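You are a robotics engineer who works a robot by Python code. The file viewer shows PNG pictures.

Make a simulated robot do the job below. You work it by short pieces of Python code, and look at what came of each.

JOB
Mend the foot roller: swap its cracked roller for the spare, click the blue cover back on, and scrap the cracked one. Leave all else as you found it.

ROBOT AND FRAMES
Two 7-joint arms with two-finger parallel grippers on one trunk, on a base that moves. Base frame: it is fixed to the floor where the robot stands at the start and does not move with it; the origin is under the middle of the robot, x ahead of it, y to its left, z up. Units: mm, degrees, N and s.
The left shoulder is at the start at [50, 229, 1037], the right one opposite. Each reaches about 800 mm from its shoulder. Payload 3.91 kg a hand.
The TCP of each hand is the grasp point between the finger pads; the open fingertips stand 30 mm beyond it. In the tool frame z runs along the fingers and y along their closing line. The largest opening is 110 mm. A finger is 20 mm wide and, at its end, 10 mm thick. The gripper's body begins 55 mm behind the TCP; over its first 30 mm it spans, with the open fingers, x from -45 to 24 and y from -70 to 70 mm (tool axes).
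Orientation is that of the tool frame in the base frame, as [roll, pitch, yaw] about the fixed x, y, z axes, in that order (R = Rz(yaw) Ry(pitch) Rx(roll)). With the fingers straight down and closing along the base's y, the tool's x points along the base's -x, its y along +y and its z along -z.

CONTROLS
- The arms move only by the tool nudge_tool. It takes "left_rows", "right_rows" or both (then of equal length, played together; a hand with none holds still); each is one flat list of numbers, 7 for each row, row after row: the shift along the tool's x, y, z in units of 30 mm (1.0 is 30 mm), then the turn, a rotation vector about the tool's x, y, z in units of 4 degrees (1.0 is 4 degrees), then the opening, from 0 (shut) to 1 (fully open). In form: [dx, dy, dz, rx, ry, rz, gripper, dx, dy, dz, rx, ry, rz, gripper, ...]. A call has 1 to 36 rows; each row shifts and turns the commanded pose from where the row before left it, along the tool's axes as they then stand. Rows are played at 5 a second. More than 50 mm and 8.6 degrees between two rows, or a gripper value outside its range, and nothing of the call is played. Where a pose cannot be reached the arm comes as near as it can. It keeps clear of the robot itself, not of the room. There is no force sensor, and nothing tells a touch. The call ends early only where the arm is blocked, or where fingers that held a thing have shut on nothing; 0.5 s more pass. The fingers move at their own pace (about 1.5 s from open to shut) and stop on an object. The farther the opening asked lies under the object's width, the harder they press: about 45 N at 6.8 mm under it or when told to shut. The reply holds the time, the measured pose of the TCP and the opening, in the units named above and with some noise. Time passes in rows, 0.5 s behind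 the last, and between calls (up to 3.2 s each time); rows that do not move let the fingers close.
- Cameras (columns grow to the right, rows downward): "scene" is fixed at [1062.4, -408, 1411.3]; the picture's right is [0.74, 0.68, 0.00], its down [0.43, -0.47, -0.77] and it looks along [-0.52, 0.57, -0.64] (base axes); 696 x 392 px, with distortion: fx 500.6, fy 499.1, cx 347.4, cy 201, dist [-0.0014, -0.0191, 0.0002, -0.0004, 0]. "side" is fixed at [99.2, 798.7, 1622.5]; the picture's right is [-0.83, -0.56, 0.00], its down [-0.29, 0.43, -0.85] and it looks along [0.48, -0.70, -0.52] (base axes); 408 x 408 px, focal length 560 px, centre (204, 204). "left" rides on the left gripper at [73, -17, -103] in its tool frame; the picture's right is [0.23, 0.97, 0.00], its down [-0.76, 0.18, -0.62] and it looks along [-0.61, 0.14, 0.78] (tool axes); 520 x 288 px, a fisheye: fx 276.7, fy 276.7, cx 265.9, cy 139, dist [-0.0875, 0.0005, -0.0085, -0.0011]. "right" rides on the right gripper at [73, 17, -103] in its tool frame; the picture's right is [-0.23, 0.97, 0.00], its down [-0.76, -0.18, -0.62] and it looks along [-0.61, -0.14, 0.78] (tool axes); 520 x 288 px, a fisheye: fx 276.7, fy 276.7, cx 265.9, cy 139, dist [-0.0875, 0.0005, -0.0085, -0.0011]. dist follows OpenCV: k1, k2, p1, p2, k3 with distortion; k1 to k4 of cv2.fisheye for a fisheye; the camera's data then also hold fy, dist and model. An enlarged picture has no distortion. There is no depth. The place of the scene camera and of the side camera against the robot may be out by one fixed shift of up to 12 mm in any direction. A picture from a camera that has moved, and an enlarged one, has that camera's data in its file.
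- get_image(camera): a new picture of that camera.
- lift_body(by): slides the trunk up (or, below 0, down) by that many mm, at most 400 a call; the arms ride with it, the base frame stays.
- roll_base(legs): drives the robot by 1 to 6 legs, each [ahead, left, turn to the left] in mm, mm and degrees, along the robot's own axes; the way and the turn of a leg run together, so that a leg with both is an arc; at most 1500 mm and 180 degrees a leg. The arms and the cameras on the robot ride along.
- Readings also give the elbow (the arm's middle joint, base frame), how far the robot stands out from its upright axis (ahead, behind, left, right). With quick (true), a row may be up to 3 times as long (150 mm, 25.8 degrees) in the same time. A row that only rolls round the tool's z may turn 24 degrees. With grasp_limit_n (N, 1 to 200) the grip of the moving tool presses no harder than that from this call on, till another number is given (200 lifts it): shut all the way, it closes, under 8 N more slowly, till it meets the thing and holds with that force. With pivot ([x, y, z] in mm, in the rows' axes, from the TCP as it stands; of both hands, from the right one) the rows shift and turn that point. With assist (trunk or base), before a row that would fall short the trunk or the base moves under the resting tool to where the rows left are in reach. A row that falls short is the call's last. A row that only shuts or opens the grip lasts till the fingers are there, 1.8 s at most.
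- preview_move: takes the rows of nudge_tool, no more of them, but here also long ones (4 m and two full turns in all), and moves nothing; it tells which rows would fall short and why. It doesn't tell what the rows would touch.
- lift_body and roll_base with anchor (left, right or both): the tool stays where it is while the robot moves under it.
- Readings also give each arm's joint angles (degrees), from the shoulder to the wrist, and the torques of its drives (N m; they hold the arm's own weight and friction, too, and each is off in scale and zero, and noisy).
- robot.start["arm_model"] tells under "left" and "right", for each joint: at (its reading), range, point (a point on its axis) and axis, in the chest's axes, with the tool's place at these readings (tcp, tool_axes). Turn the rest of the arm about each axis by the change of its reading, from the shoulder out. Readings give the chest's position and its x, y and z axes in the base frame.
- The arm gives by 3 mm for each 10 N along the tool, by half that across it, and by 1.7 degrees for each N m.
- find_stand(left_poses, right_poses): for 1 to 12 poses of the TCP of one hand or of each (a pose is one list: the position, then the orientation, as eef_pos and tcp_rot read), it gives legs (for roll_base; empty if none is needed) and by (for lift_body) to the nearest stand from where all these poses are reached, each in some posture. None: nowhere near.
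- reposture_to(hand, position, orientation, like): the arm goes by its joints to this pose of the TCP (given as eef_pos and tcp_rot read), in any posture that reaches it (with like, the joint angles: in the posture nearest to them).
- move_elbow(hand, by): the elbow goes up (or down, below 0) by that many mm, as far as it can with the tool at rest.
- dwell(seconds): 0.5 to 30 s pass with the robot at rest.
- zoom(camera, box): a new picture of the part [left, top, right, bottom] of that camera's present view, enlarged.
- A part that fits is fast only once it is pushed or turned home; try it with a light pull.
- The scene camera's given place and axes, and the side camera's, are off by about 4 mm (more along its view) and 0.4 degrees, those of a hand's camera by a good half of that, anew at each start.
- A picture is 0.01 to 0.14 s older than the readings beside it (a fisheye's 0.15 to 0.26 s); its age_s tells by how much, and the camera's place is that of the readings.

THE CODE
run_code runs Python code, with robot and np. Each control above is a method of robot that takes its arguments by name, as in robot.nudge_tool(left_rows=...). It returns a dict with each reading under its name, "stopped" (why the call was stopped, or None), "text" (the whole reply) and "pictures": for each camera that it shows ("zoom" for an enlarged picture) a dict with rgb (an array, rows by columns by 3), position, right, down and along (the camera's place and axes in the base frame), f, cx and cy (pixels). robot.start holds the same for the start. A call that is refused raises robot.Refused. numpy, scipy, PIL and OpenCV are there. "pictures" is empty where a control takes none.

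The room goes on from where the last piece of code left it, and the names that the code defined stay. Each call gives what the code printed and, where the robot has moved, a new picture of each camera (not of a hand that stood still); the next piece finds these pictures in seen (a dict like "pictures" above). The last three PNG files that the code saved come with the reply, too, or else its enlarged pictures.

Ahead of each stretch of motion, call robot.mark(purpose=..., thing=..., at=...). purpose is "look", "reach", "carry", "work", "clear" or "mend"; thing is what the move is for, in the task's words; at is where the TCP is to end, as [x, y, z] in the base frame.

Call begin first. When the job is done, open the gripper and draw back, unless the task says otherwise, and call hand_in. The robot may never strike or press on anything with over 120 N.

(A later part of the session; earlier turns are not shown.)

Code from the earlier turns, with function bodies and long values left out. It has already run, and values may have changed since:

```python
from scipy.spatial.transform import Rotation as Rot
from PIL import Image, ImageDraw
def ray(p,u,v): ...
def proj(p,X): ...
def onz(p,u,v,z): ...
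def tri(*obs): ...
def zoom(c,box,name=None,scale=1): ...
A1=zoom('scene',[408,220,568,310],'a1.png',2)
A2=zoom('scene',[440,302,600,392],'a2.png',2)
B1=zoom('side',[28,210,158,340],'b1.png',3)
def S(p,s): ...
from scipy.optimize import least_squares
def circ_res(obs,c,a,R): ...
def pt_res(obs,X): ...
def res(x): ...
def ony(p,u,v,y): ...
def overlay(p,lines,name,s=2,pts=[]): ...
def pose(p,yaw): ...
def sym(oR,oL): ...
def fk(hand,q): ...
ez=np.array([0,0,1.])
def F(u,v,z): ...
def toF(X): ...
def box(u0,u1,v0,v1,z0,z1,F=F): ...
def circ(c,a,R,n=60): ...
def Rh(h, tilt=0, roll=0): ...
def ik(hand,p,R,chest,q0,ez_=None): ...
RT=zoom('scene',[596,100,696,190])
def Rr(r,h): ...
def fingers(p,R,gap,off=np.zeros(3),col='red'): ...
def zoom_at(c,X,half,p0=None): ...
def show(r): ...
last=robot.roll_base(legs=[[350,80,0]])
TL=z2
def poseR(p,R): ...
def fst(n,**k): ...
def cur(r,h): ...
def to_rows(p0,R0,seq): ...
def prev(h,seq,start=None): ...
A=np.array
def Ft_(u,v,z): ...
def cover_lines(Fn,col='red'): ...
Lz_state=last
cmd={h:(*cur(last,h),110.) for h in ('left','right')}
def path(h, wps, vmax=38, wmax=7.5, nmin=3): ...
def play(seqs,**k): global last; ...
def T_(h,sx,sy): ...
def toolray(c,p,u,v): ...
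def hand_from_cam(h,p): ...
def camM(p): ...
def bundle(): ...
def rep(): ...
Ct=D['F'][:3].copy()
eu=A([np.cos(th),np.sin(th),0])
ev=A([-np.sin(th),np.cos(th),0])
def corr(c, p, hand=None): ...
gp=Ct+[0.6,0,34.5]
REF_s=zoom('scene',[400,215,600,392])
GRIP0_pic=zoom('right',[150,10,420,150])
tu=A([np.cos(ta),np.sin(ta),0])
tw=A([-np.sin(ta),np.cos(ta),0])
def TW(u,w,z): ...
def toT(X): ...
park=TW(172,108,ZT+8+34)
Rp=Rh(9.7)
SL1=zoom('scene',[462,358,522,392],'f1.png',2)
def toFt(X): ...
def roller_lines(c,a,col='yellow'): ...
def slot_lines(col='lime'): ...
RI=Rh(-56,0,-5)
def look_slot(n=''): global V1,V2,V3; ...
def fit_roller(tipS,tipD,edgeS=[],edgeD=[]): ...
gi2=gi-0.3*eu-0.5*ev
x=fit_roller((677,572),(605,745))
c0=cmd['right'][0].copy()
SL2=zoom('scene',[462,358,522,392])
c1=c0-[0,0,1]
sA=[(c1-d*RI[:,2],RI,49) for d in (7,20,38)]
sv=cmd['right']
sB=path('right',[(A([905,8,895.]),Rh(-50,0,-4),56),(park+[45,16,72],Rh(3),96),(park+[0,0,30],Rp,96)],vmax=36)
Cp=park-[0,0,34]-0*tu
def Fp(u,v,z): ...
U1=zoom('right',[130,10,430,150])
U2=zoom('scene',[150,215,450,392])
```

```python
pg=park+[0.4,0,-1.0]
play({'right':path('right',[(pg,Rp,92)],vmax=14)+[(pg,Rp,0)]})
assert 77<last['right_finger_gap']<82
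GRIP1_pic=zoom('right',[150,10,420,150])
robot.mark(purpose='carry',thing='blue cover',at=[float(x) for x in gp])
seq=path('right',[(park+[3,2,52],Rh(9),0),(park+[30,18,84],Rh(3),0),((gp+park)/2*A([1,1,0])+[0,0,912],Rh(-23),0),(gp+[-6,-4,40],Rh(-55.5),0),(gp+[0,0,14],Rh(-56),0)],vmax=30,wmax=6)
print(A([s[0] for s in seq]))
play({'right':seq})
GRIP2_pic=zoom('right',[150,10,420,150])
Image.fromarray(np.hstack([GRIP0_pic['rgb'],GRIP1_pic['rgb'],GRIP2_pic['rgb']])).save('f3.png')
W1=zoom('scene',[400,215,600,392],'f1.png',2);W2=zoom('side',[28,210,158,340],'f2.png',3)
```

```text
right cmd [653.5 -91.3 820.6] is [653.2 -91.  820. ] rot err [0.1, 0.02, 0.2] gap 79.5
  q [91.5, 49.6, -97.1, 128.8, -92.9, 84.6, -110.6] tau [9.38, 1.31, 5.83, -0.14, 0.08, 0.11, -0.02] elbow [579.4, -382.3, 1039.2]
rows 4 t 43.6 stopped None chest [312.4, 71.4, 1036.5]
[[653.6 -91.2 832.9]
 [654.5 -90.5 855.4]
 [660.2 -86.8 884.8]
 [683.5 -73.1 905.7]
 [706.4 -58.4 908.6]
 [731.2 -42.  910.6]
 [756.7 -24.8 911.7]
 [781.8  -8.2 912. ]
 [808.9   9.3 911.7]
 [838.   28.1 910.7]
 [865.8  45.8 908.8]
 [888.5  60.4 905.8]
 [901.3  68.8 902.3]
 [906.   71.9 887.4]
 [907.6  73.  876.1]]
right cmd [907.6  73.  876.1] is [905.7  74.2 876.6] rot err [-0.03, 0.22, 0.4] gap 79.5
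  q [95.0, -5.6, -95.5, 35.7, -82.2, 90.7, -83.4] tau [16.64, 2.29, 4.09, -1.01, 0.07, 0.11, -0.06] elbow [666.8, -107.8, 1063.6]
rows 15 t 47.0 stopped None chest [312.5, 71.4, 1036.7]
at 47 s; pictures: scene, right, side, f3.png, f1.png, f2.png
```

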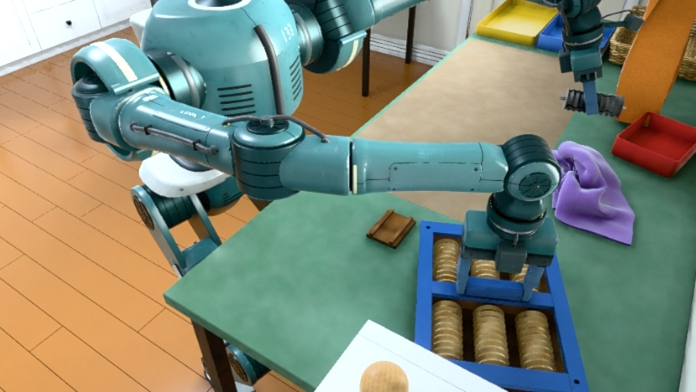

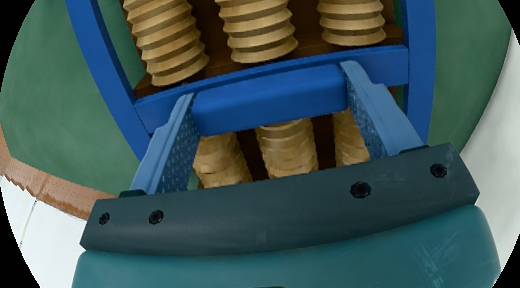

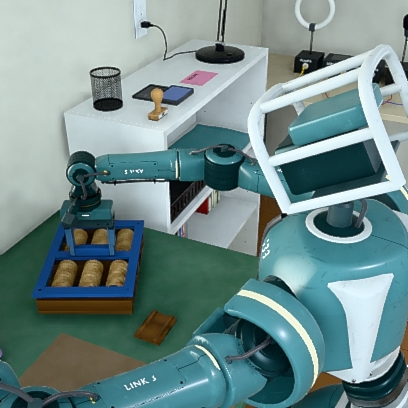

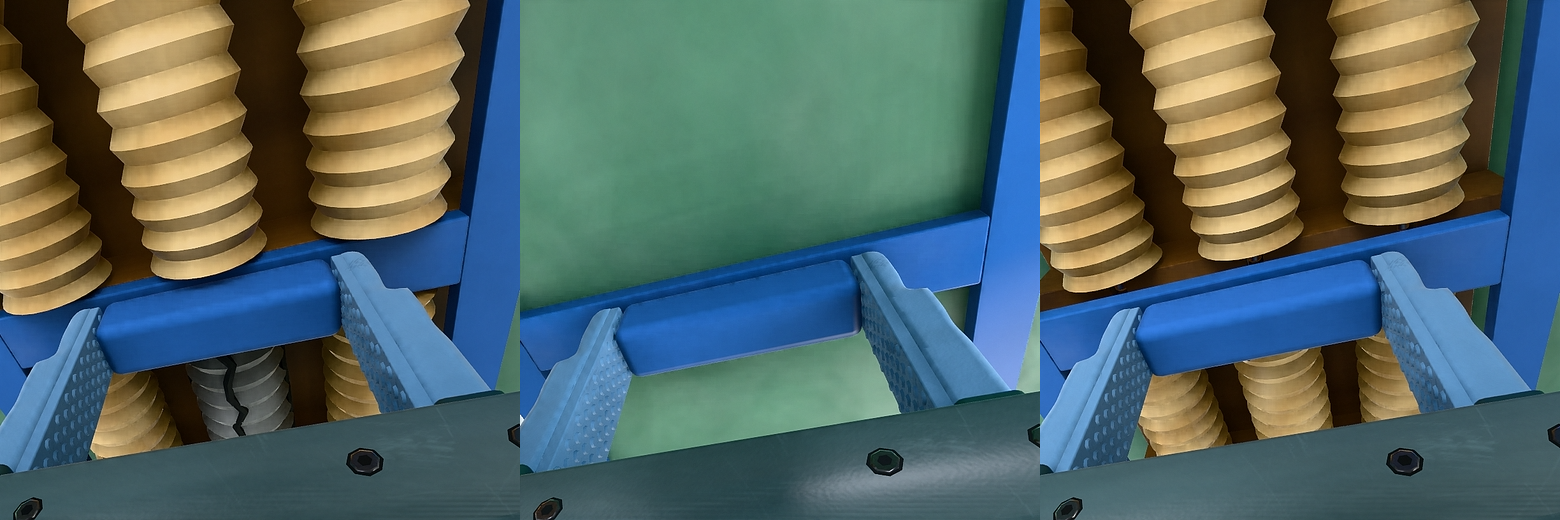

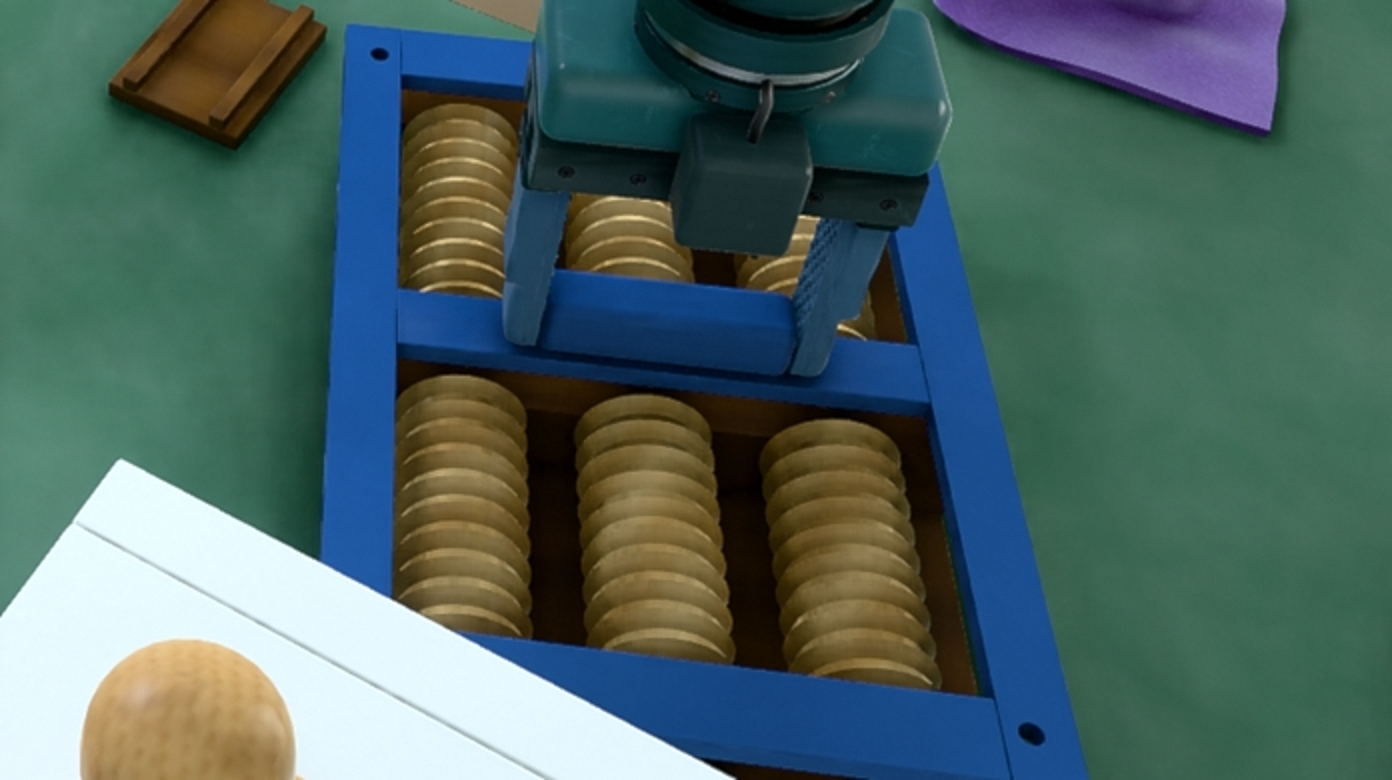

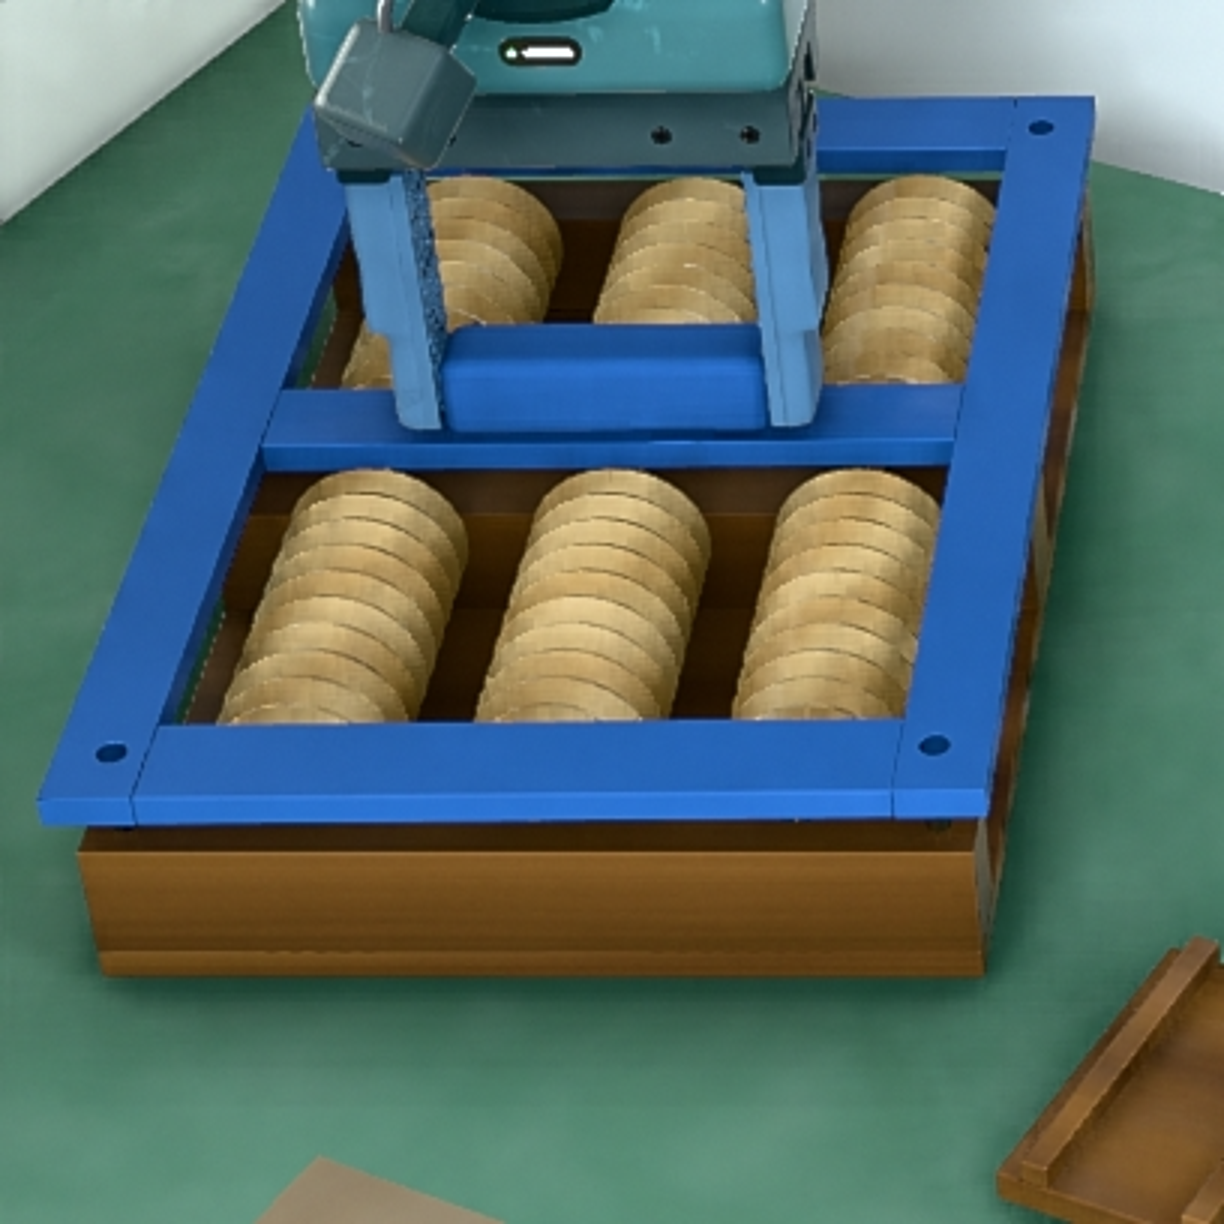

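```python
from scipy.ndimage import map_coordinates
def edges(cam):
    E=[]
    def ue(u,v0,v1,z,n): E.extend([(A([u,v,z]),A([n,0,0.]),A([0,1,0.])) for v in np.arange(v0,v1,3.)])
    def ve(v,u0,u1,z,n): E.extend([(A([u,v,z]),A([0,n,0.]),A([1,0,0.])) for u in np.arange(u0,u1,3.)])
    ue(106,-138,138,0,1);ue(-106,-138,138,-8,-1)
    for a,b in ((-108,-20),(20,108)): ue(-84.6,a,b,0,1);ue(84.6,a,b,-8,-1)
    t,b=(0,-8) if cam=='scene' else (-8,0)
    ve(142.3,-100,100,t,1);ve(11.6,-80,80,t,1);ve(-117.1,-80,80,t,1)
    ve(-142.3,-100,100,b,-1);ve(-11.6,-80,80,b,-1);ve(117.1,-80,80,b,-1)
    return E
Fm=np.stack([eu,ev,ez],1)
def fit_cover(pics,x0,ret=False):
    x=A(x0,float)
    def W_(x,X): return Ct+(Rot.from_rotvec(np.radians(x[3:])).apply(X)+x[:3])@Fm.T
    for rng in (3.0,1.5,1.0):
        M=[]
        for cam,p0 in pics:
            p=corr(cam,p0);im=p0['rgb'].astype(float);bl=im[...,2]-np.maximum(im[...,0],im[...,1]);sat=bl/(im[...,2]+5)
            E=edges(cam);X=A([e[0] for e in E]);q=proj(p,W_(x,X));qn=proj(p,W_(x,X+A([e[1] for e in E])))-q;qt=proj(p,W_(x,X+A([e[2] for e in E])))-q
            sc_=p['f']/np.linalg.norm(W_(x,X)-p['position'],axis=1);K=[]
            for i in range(len(E)):
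                n=A([-qt[i,1],qt[i,0]]);n/=np.linalg.norm(n);n*=np.sign(n@qn[i]);L=rng*sc_[i]+2
                t=np.linspace(-L,L,41);pt=q[i]+t[:,None]*n
                if pt.min()<1 or pt[:,0].max()>im.shape[1]-2 or pt[:,1].max()>im.shape[0]-2: continue
                b=map_coordinates(bl,pt.T[::-1],order=1);s_=map_coordinates(sat,pt.T[::-1],order=1)
                if s_[:4].min()<0.38 or s_[-4:].max()>0.12: continue
                g=-np.gradient(b);k=np.argmax(np.convolve(g,np.ones(3),'same'));w=np.abs(t-t[k])<1.6;gw=np.clip(g[w],0,None)
                K.append((i,q[i]+n*(gw@t[w])/gw.sum(),n))
            ii=[k[0] for k in K];M.append((p,X[ii],A([k[1] for k in K]),A([k[2] for k in K]),sc_[ii]))
        f=lambda x:np.concatenate([((proj(p,W_(x,X))-q)*n).sum(1)/s for p,X,q,n,s in M])
        s=least_squares(f,x,loss='cauchy',f_scale=0.25);x=s.x
    print(np.round(x,2).tolist(),'n',[len(m[1]) for m in M],'med',round(np.median(np.abs(s.fun)),2))
    return x
xr=fit_cover([('scene',REF_s),('side',B1)],np.zeros(6))
xr2=fit_cover([('scene',A1),('scene',A2),('side',B1)],np.zeros(6))
xc=fit_cover([('scene',W1),('side',W2)],[0,1.5,15,0,0,0.4])
print('relative',np.round(xc-xr,2).tolist())
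```

```text
[-0.17, 0.27, 0.58, 0.14, -0.14, -0.1] n [317, 540] med 0.24
[-0.04, -0.09, 0.28, 0.05, -0.1, -0.05] n [275, 117, 541] med 0.23
[0.39, 1.8, 16.03, 0.02, 0.02, 0.36] n [422, 509] med 0.3
relative [0.56, 1.54, 15.45, -0.11, 0.15, 0.46]
at 47 s; pictures: none, as the robot has not moved
```

```python
xref=(xr+xr2)/2
def meas_cover(g):
    global W1,W2
    W1=zoom('scene',[400,215,600,392]);W2=zoom('side',[28,210,158,340])
    x=fit_cover([('scene',W1),('side',W2)],g)-xref;print('cover rel',np.round(x,2).tolist());return x
cp=gp-0.4*eu-1.2*ev;Rc=Rh(-56.5)
play({'right':[(cp+[0,0,z],Rc,0) for z in (11,8.5,7.3)]})
xc=meas_cover([0,0,9,0,0,0])
```

```text
right cmd [908.   71.8 869.4] is [907.3  72.5 870.8] rot err [0.06, 0.28, 0.0] gap 79.5
  q [94.3, -5.3, -95.7, 35.9, -82.4, 90.1, -82.6] tau [16.8, 1.36, 4.42, -1.31, 0.1, 0.18, -0.05] elbow [669.7, -108.7, 1056.6]
rows 3 t 47.9 stopped None chest [312.5, 71.4, 1036.7]
[-0.07, 0.28, 9.29, 0.05, -0.08, -0.47] n [377, 477] med 0.27
cover rel [0.03, 0.19, 8.85, -0.04, 0.04, -0.39]
at 48 s; pictures: scene, right, side, 191_zoom.png, 192_zoom.png
```

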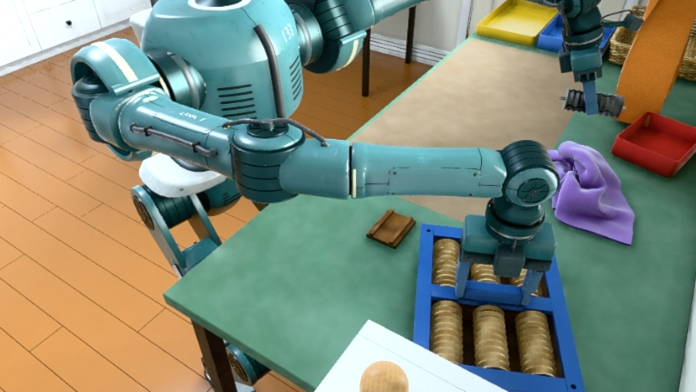

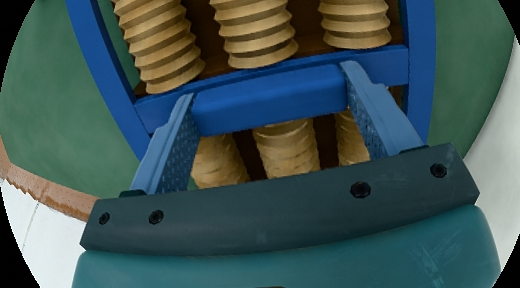

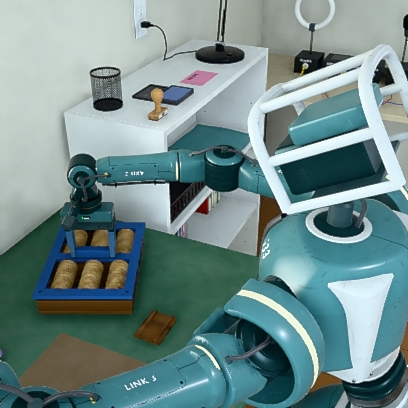

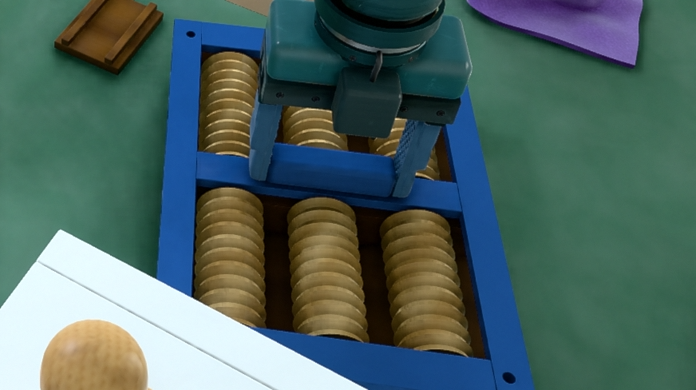

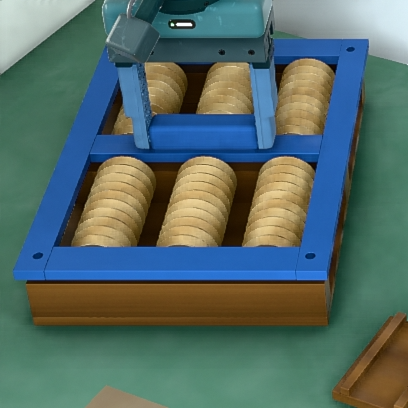

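```python
Rc=Rh(-56.15)
play({'right':[(cp+[0,0,z],Rc,0) for z in (6.5,4.8,3.0,1.5)]})
xc=meas_cover([0,0,3.5,0,0,0])
Image.fromarray(W1['rgb']).resize((1392,780),Image.BICUBIC).save('f1.png');Image.fromarray(W2['rgb']).resize((1224,1224),Image.BICUBIC).save('f2.png')
```

```text
right cmd [908.   71.8 863.6] is [906.5  71.5 863.8] rot err [-0.03, 0.22, 0.15] gap 79.5
  q [93.8, -5.2, -95.9, 36.1, -82.6, 89.5, -83.0] tau [16.72, 1.31, 4.44, -1.21, 0.12, 0.39, -0.12] elbow [667.0, -110.7, 1055.9]
rows 4 t 49.2 stopped None chest [312.7, 71.4, 1036.7]
[0.18, 0.02, 3.66, -0.0, -0.03, -0.01] n [348, 463] med 0.27
cover rel [0.28, -0.07, 3.23, -0.09, 0.09, 0.06]
at 49 s; pictures: scene, right, side, f1.png, f2.png
```

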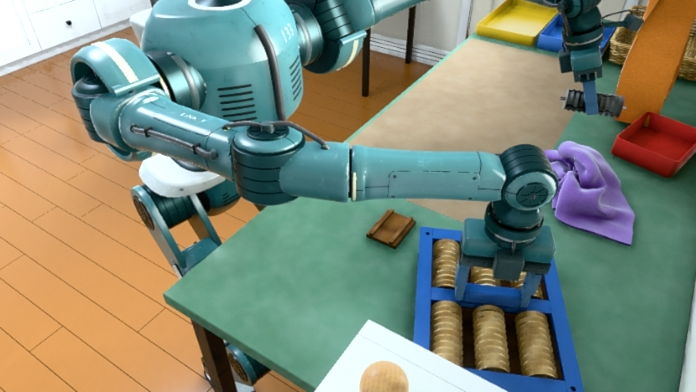

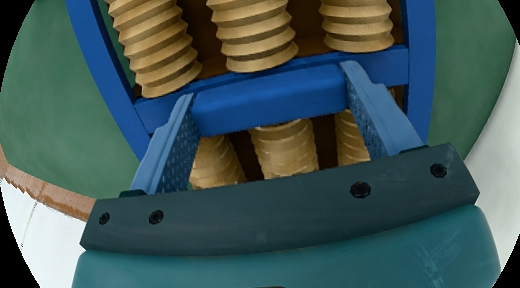

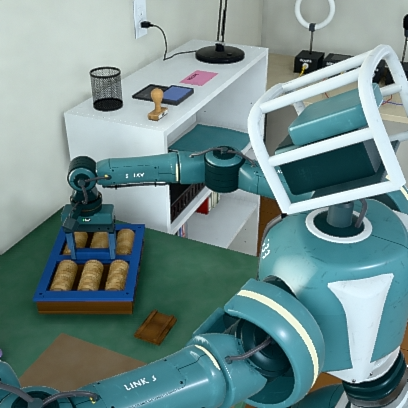

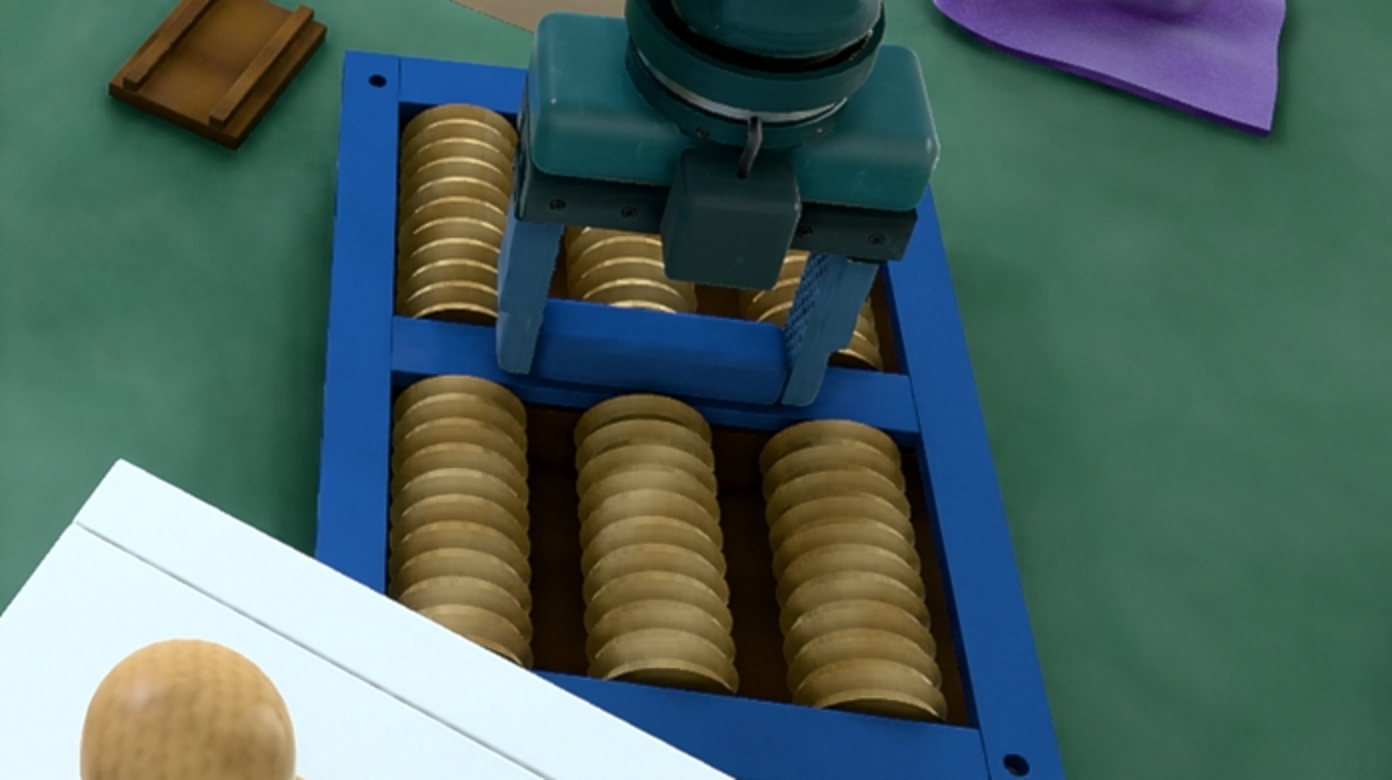

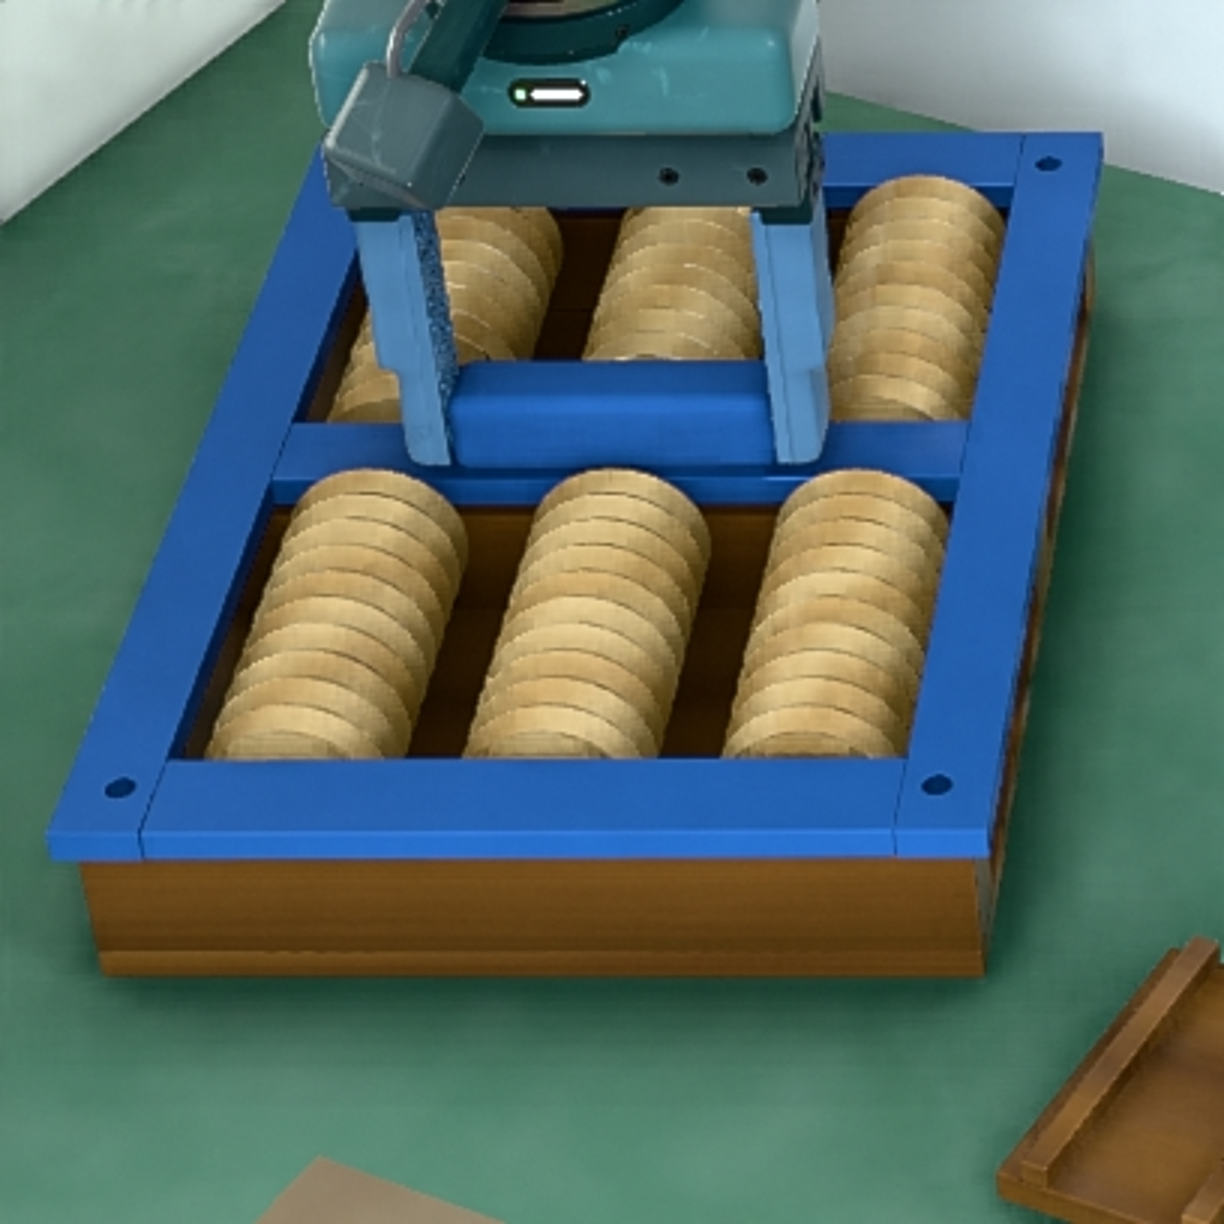

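```python
robot.mark(purpose='work',thing='blue cover',at=[float(x) for x in cp-[0,0,1.7]])
play({'right':[(cp+[0,0,z],Rc,0) for z in (-0.5,-3,-5.5,-8,-10,-11.5)]})
xc=meas_cover([0,0,1,0,0,0])
Image.fromarray(W1['rgb']).resize((1392,780),Image.BICUBIC).save('f1.png');Image.fromarray(W2['rgb']).resize((1224,1224),Image.BICUBIC).save('f2.png')
```

```text
right cmd [908.   71.8 850.6] is [907.3  73.4 860. ] rot err [-0.0, 0.0, 0.25] gap 79.5
  q [93.3, -5.5, -96.0, 35.5, -82.9, 89.1, -83.4] tau [5.74, 0.83, 0.88, -0.69, 0.04, -0.12, -0.09] elbow [666.6, -106.4, 1050.8]
rows 6 t 50.6 stopped None chest [311.0, 71.7, 1037.6]
[0.39, -0.05, 0.68, -0.03, -0.15, 0.04] n [339, 467] med 0.26
cover rel [0.49, -0.13, 0.24, -0.12, -0.03, 0.11]
at 51 s; pictures: scene, side, f1.png, f2.png
```

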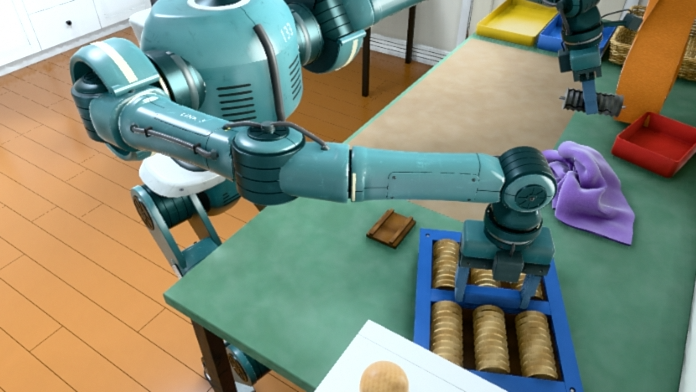

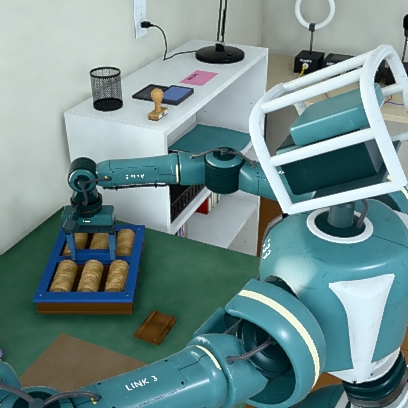

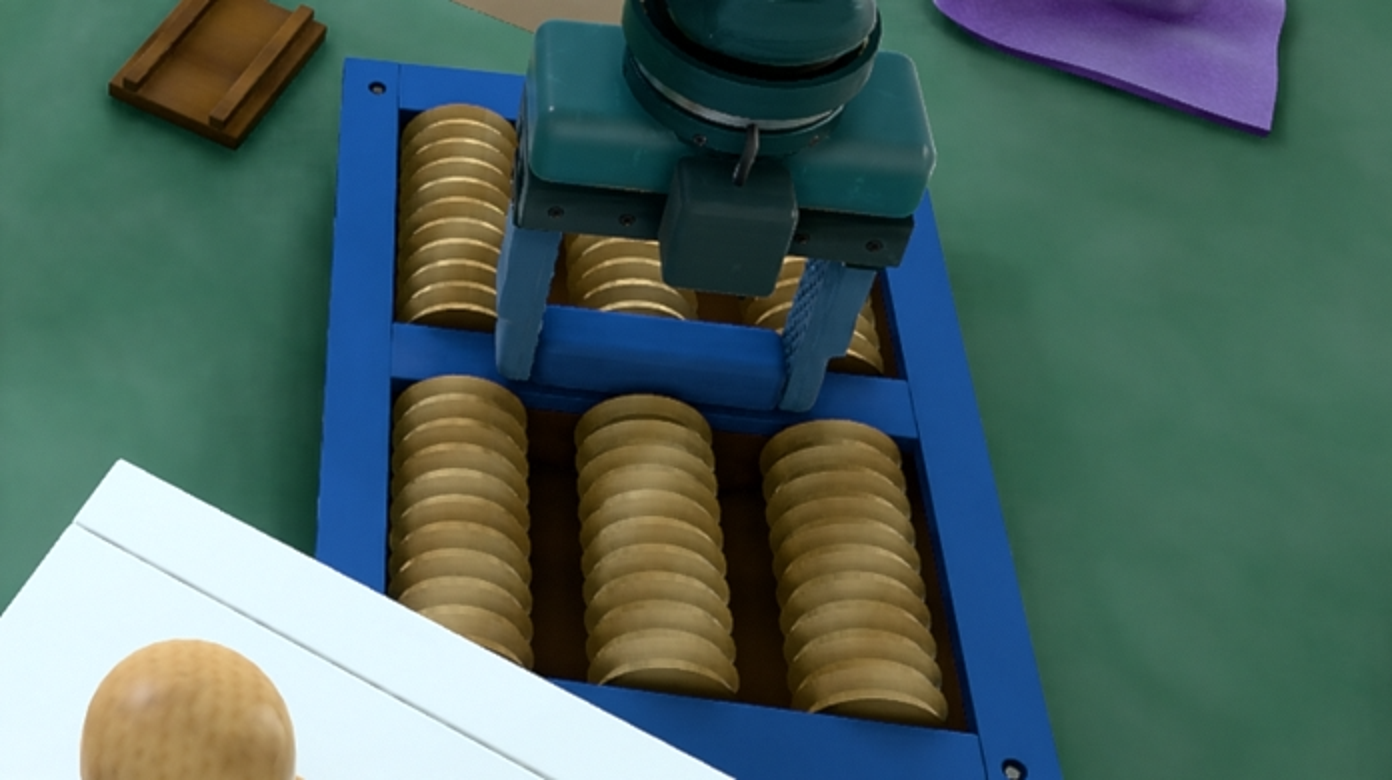

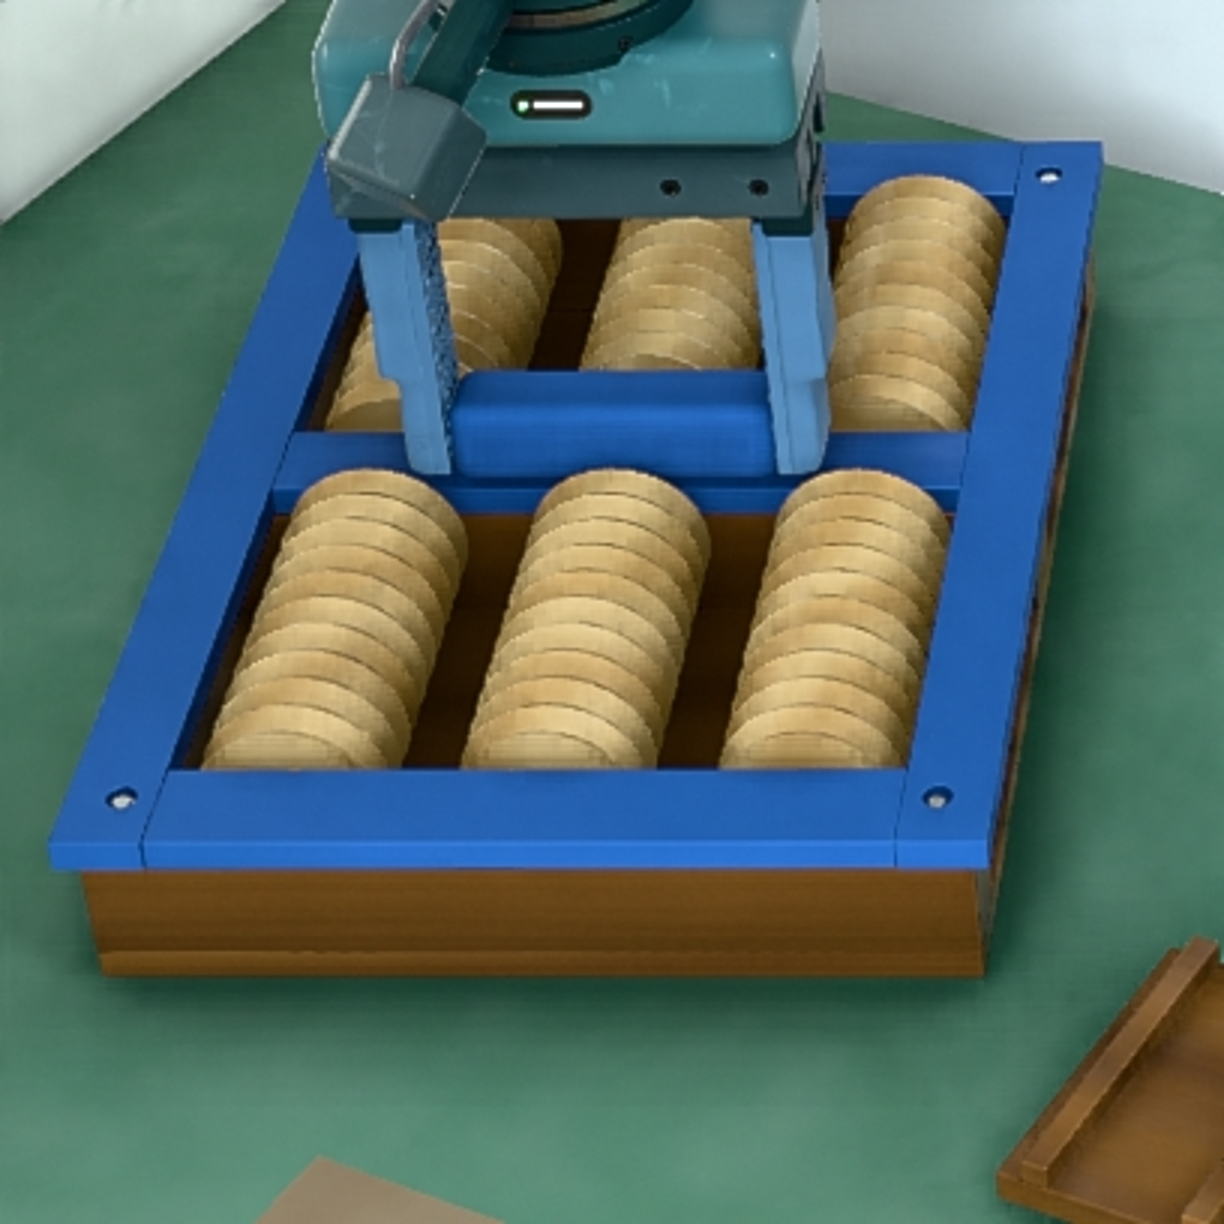

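```python
play({'right':[(cp+[0,0,z],Rc,0) for z in (-14.5,-17)]})
xc=meas_cover([0,0,0.5,0,0,0])
play({'right':[(cp+[0,0,z],Rc,0) for z in (-11,-5.5,-2,-0.6,0.4)]})
xc=meas_cover([0,0,1,0,0,0])
Image.fromarray(W2['rgb']).resize((1224,1224),Image.BICUBIC).save('f2.png')
```

```text
right cmd [908.   71.8 845.1] is [907.3  73.4 860. ] rot err [-0.0, 0.0, 0.25] gap 79.5
  q [93.3, -5.6, -96.0, 35.1, -82.9, 89.1, -83.6] tau [0.9, 0.61, -0.8, -0.22, 0.06, -0.13, -0.05] elbow [671.1, -105.7, 1053.5]
rows 2 t 51.2 stopped None chest [310.5, 72.2, 1036.4]
[0.38, -0.05, 0.69, -0.03, -0.17, 0.03] n [339, 466] med 0.26
cover rel [0.48, -0.14, 0.26, -0.12, -0.05, 0.1]
right cmd [908.   71.8 862.5] is [907.3  73.4 860. ] rot err [-0.0, 0.0, 0.25] gap 79.5
  q [93.5, -5.1, -95.9, 36.4, -82.9, 89.1, -82.8] tau [19.17, 2.2, 4.98, -1.24, 0.0, -0.15, 0.0] elbow [671.3, -111.3, 1054.5]
rows 5 t 52.3 stopped None chest [313.2, 71.7, 1036.1]
[0.39, -0.06, 0.69, -0.03, -0.16, 0.04] n [339, 467] med 0.26
cover rel [0.49, -0.14, 0.26, -0.12, -0.04, 0.11]
at 52 s; pictures: scene, side, f2.png
```

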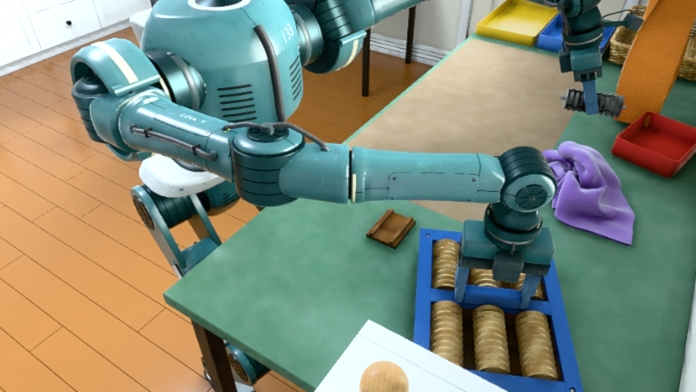

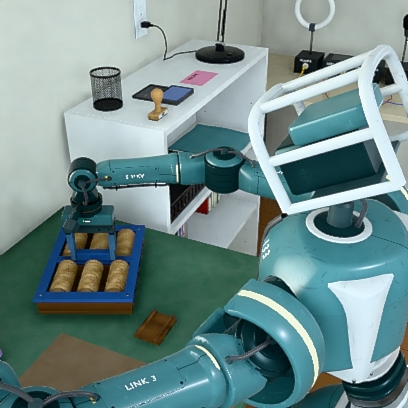

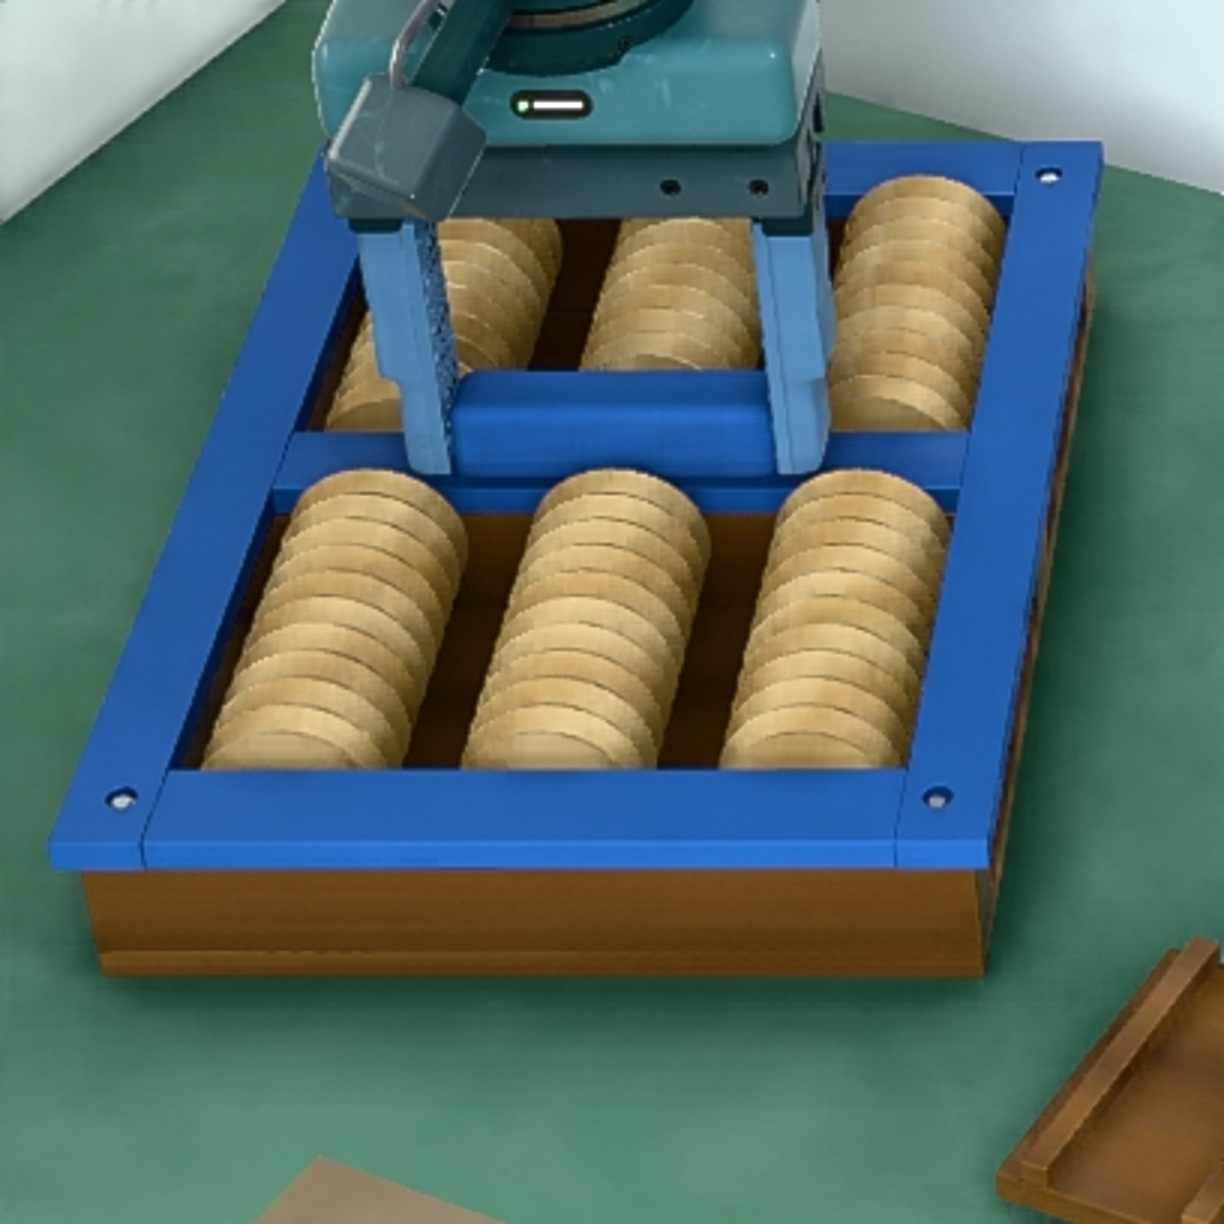

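```python
restR=A([720,-60,950.])
robot.mark(purpose='clear',thing='blue cover',at=[float(x) for x in restR])
play({'right':[(cp+[0,0,-2.5],Rc,0),(cp+[0,0,-2.5],Rc,95)]})
assert last['right_finger_gap']>90
play({'right':path('right',[(cp+[-2,-1,42],Rc,97),(A([860,40,935.]),Rh(-45),103),(restR,Rh(-10),110)],vmax=34)})
xc=meas_cover([0,0,0.5,0,0,0])
Image.fromarray(W1['rgb']).resize((1392,780),Image.BICUBIC).save('f1.png')
TLc=corr('left',TL,cur(Lz_state,'left'));tl=lambda u,v:S(TLc,1.5)(779-u,779-v)
rt=S(corr('scene',RT),1)
print('rim near',tri(rt(286,160),tl(628,478)),'rim far',tri(rt(419,50),tl(289,391)),'bottom',tri(rt(257,236),tl(675,556)),'folder foot',tri(rt(271,86),tl(275,572)))
RT2=zoom('scene',[560,0,696,190],'f2.png',2);LW=zoom('left',[0,0,260,200],'f3.png',2)
```

```text
right cmd [908.   71.8 859.6] is [908.   72.4 861.7] rot err [-0.0, 0.0, 0.15] gap 95.4
  q [93.4, -5.1, -96.0, 36.3, -82.9, 89.0, -82.9] tau [15.91, 1.32, 4.12, -1.12, 0.07, 0.16, -0.02] elbow [671.3, -111.3, 1054.5]
rows 2 t 53.0 stopped None chest [313.1, 71.8, 1036.4]
right cmd [720. -60. 950.] is [720.3 -59.2 949.9] rot err [-0.15, -0.28, 0.4] gap 107.8
  q [104.1, 38.6, -87.4, 109.5, -75.9, 97.0, -98.5] tau [10.78, 0.61, 6.34, -1.96, 0.17, 0.24, -0.02] elbow [610.0, -335.9, 1097.0]
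rows 11 t 55.7 stopped None chest [313.1, 71.9, 1036.5]
[0.45, -0.15, 0.46, -0.02, -0.04, 0.09] n [436, 539] med 0.27
cover rel [0.55, -0.24, 0.02, -0.12, 0.08, 0.16]
rim near (array([880.1, 652.1, 825.2]), [0.2, 0.2]) rim far (array([892.2, 814.1, 824.8]), [1.5, 1.5]) bottom (array([880.7, 658.9, 777.5]), [1.9, 1.9]) folder foot (array([832.9, 798.7, 785.3]), [1.5, 1.5])
at 56 s; pictures: scene, right, side, f1.png, f2.png, f3.png
```

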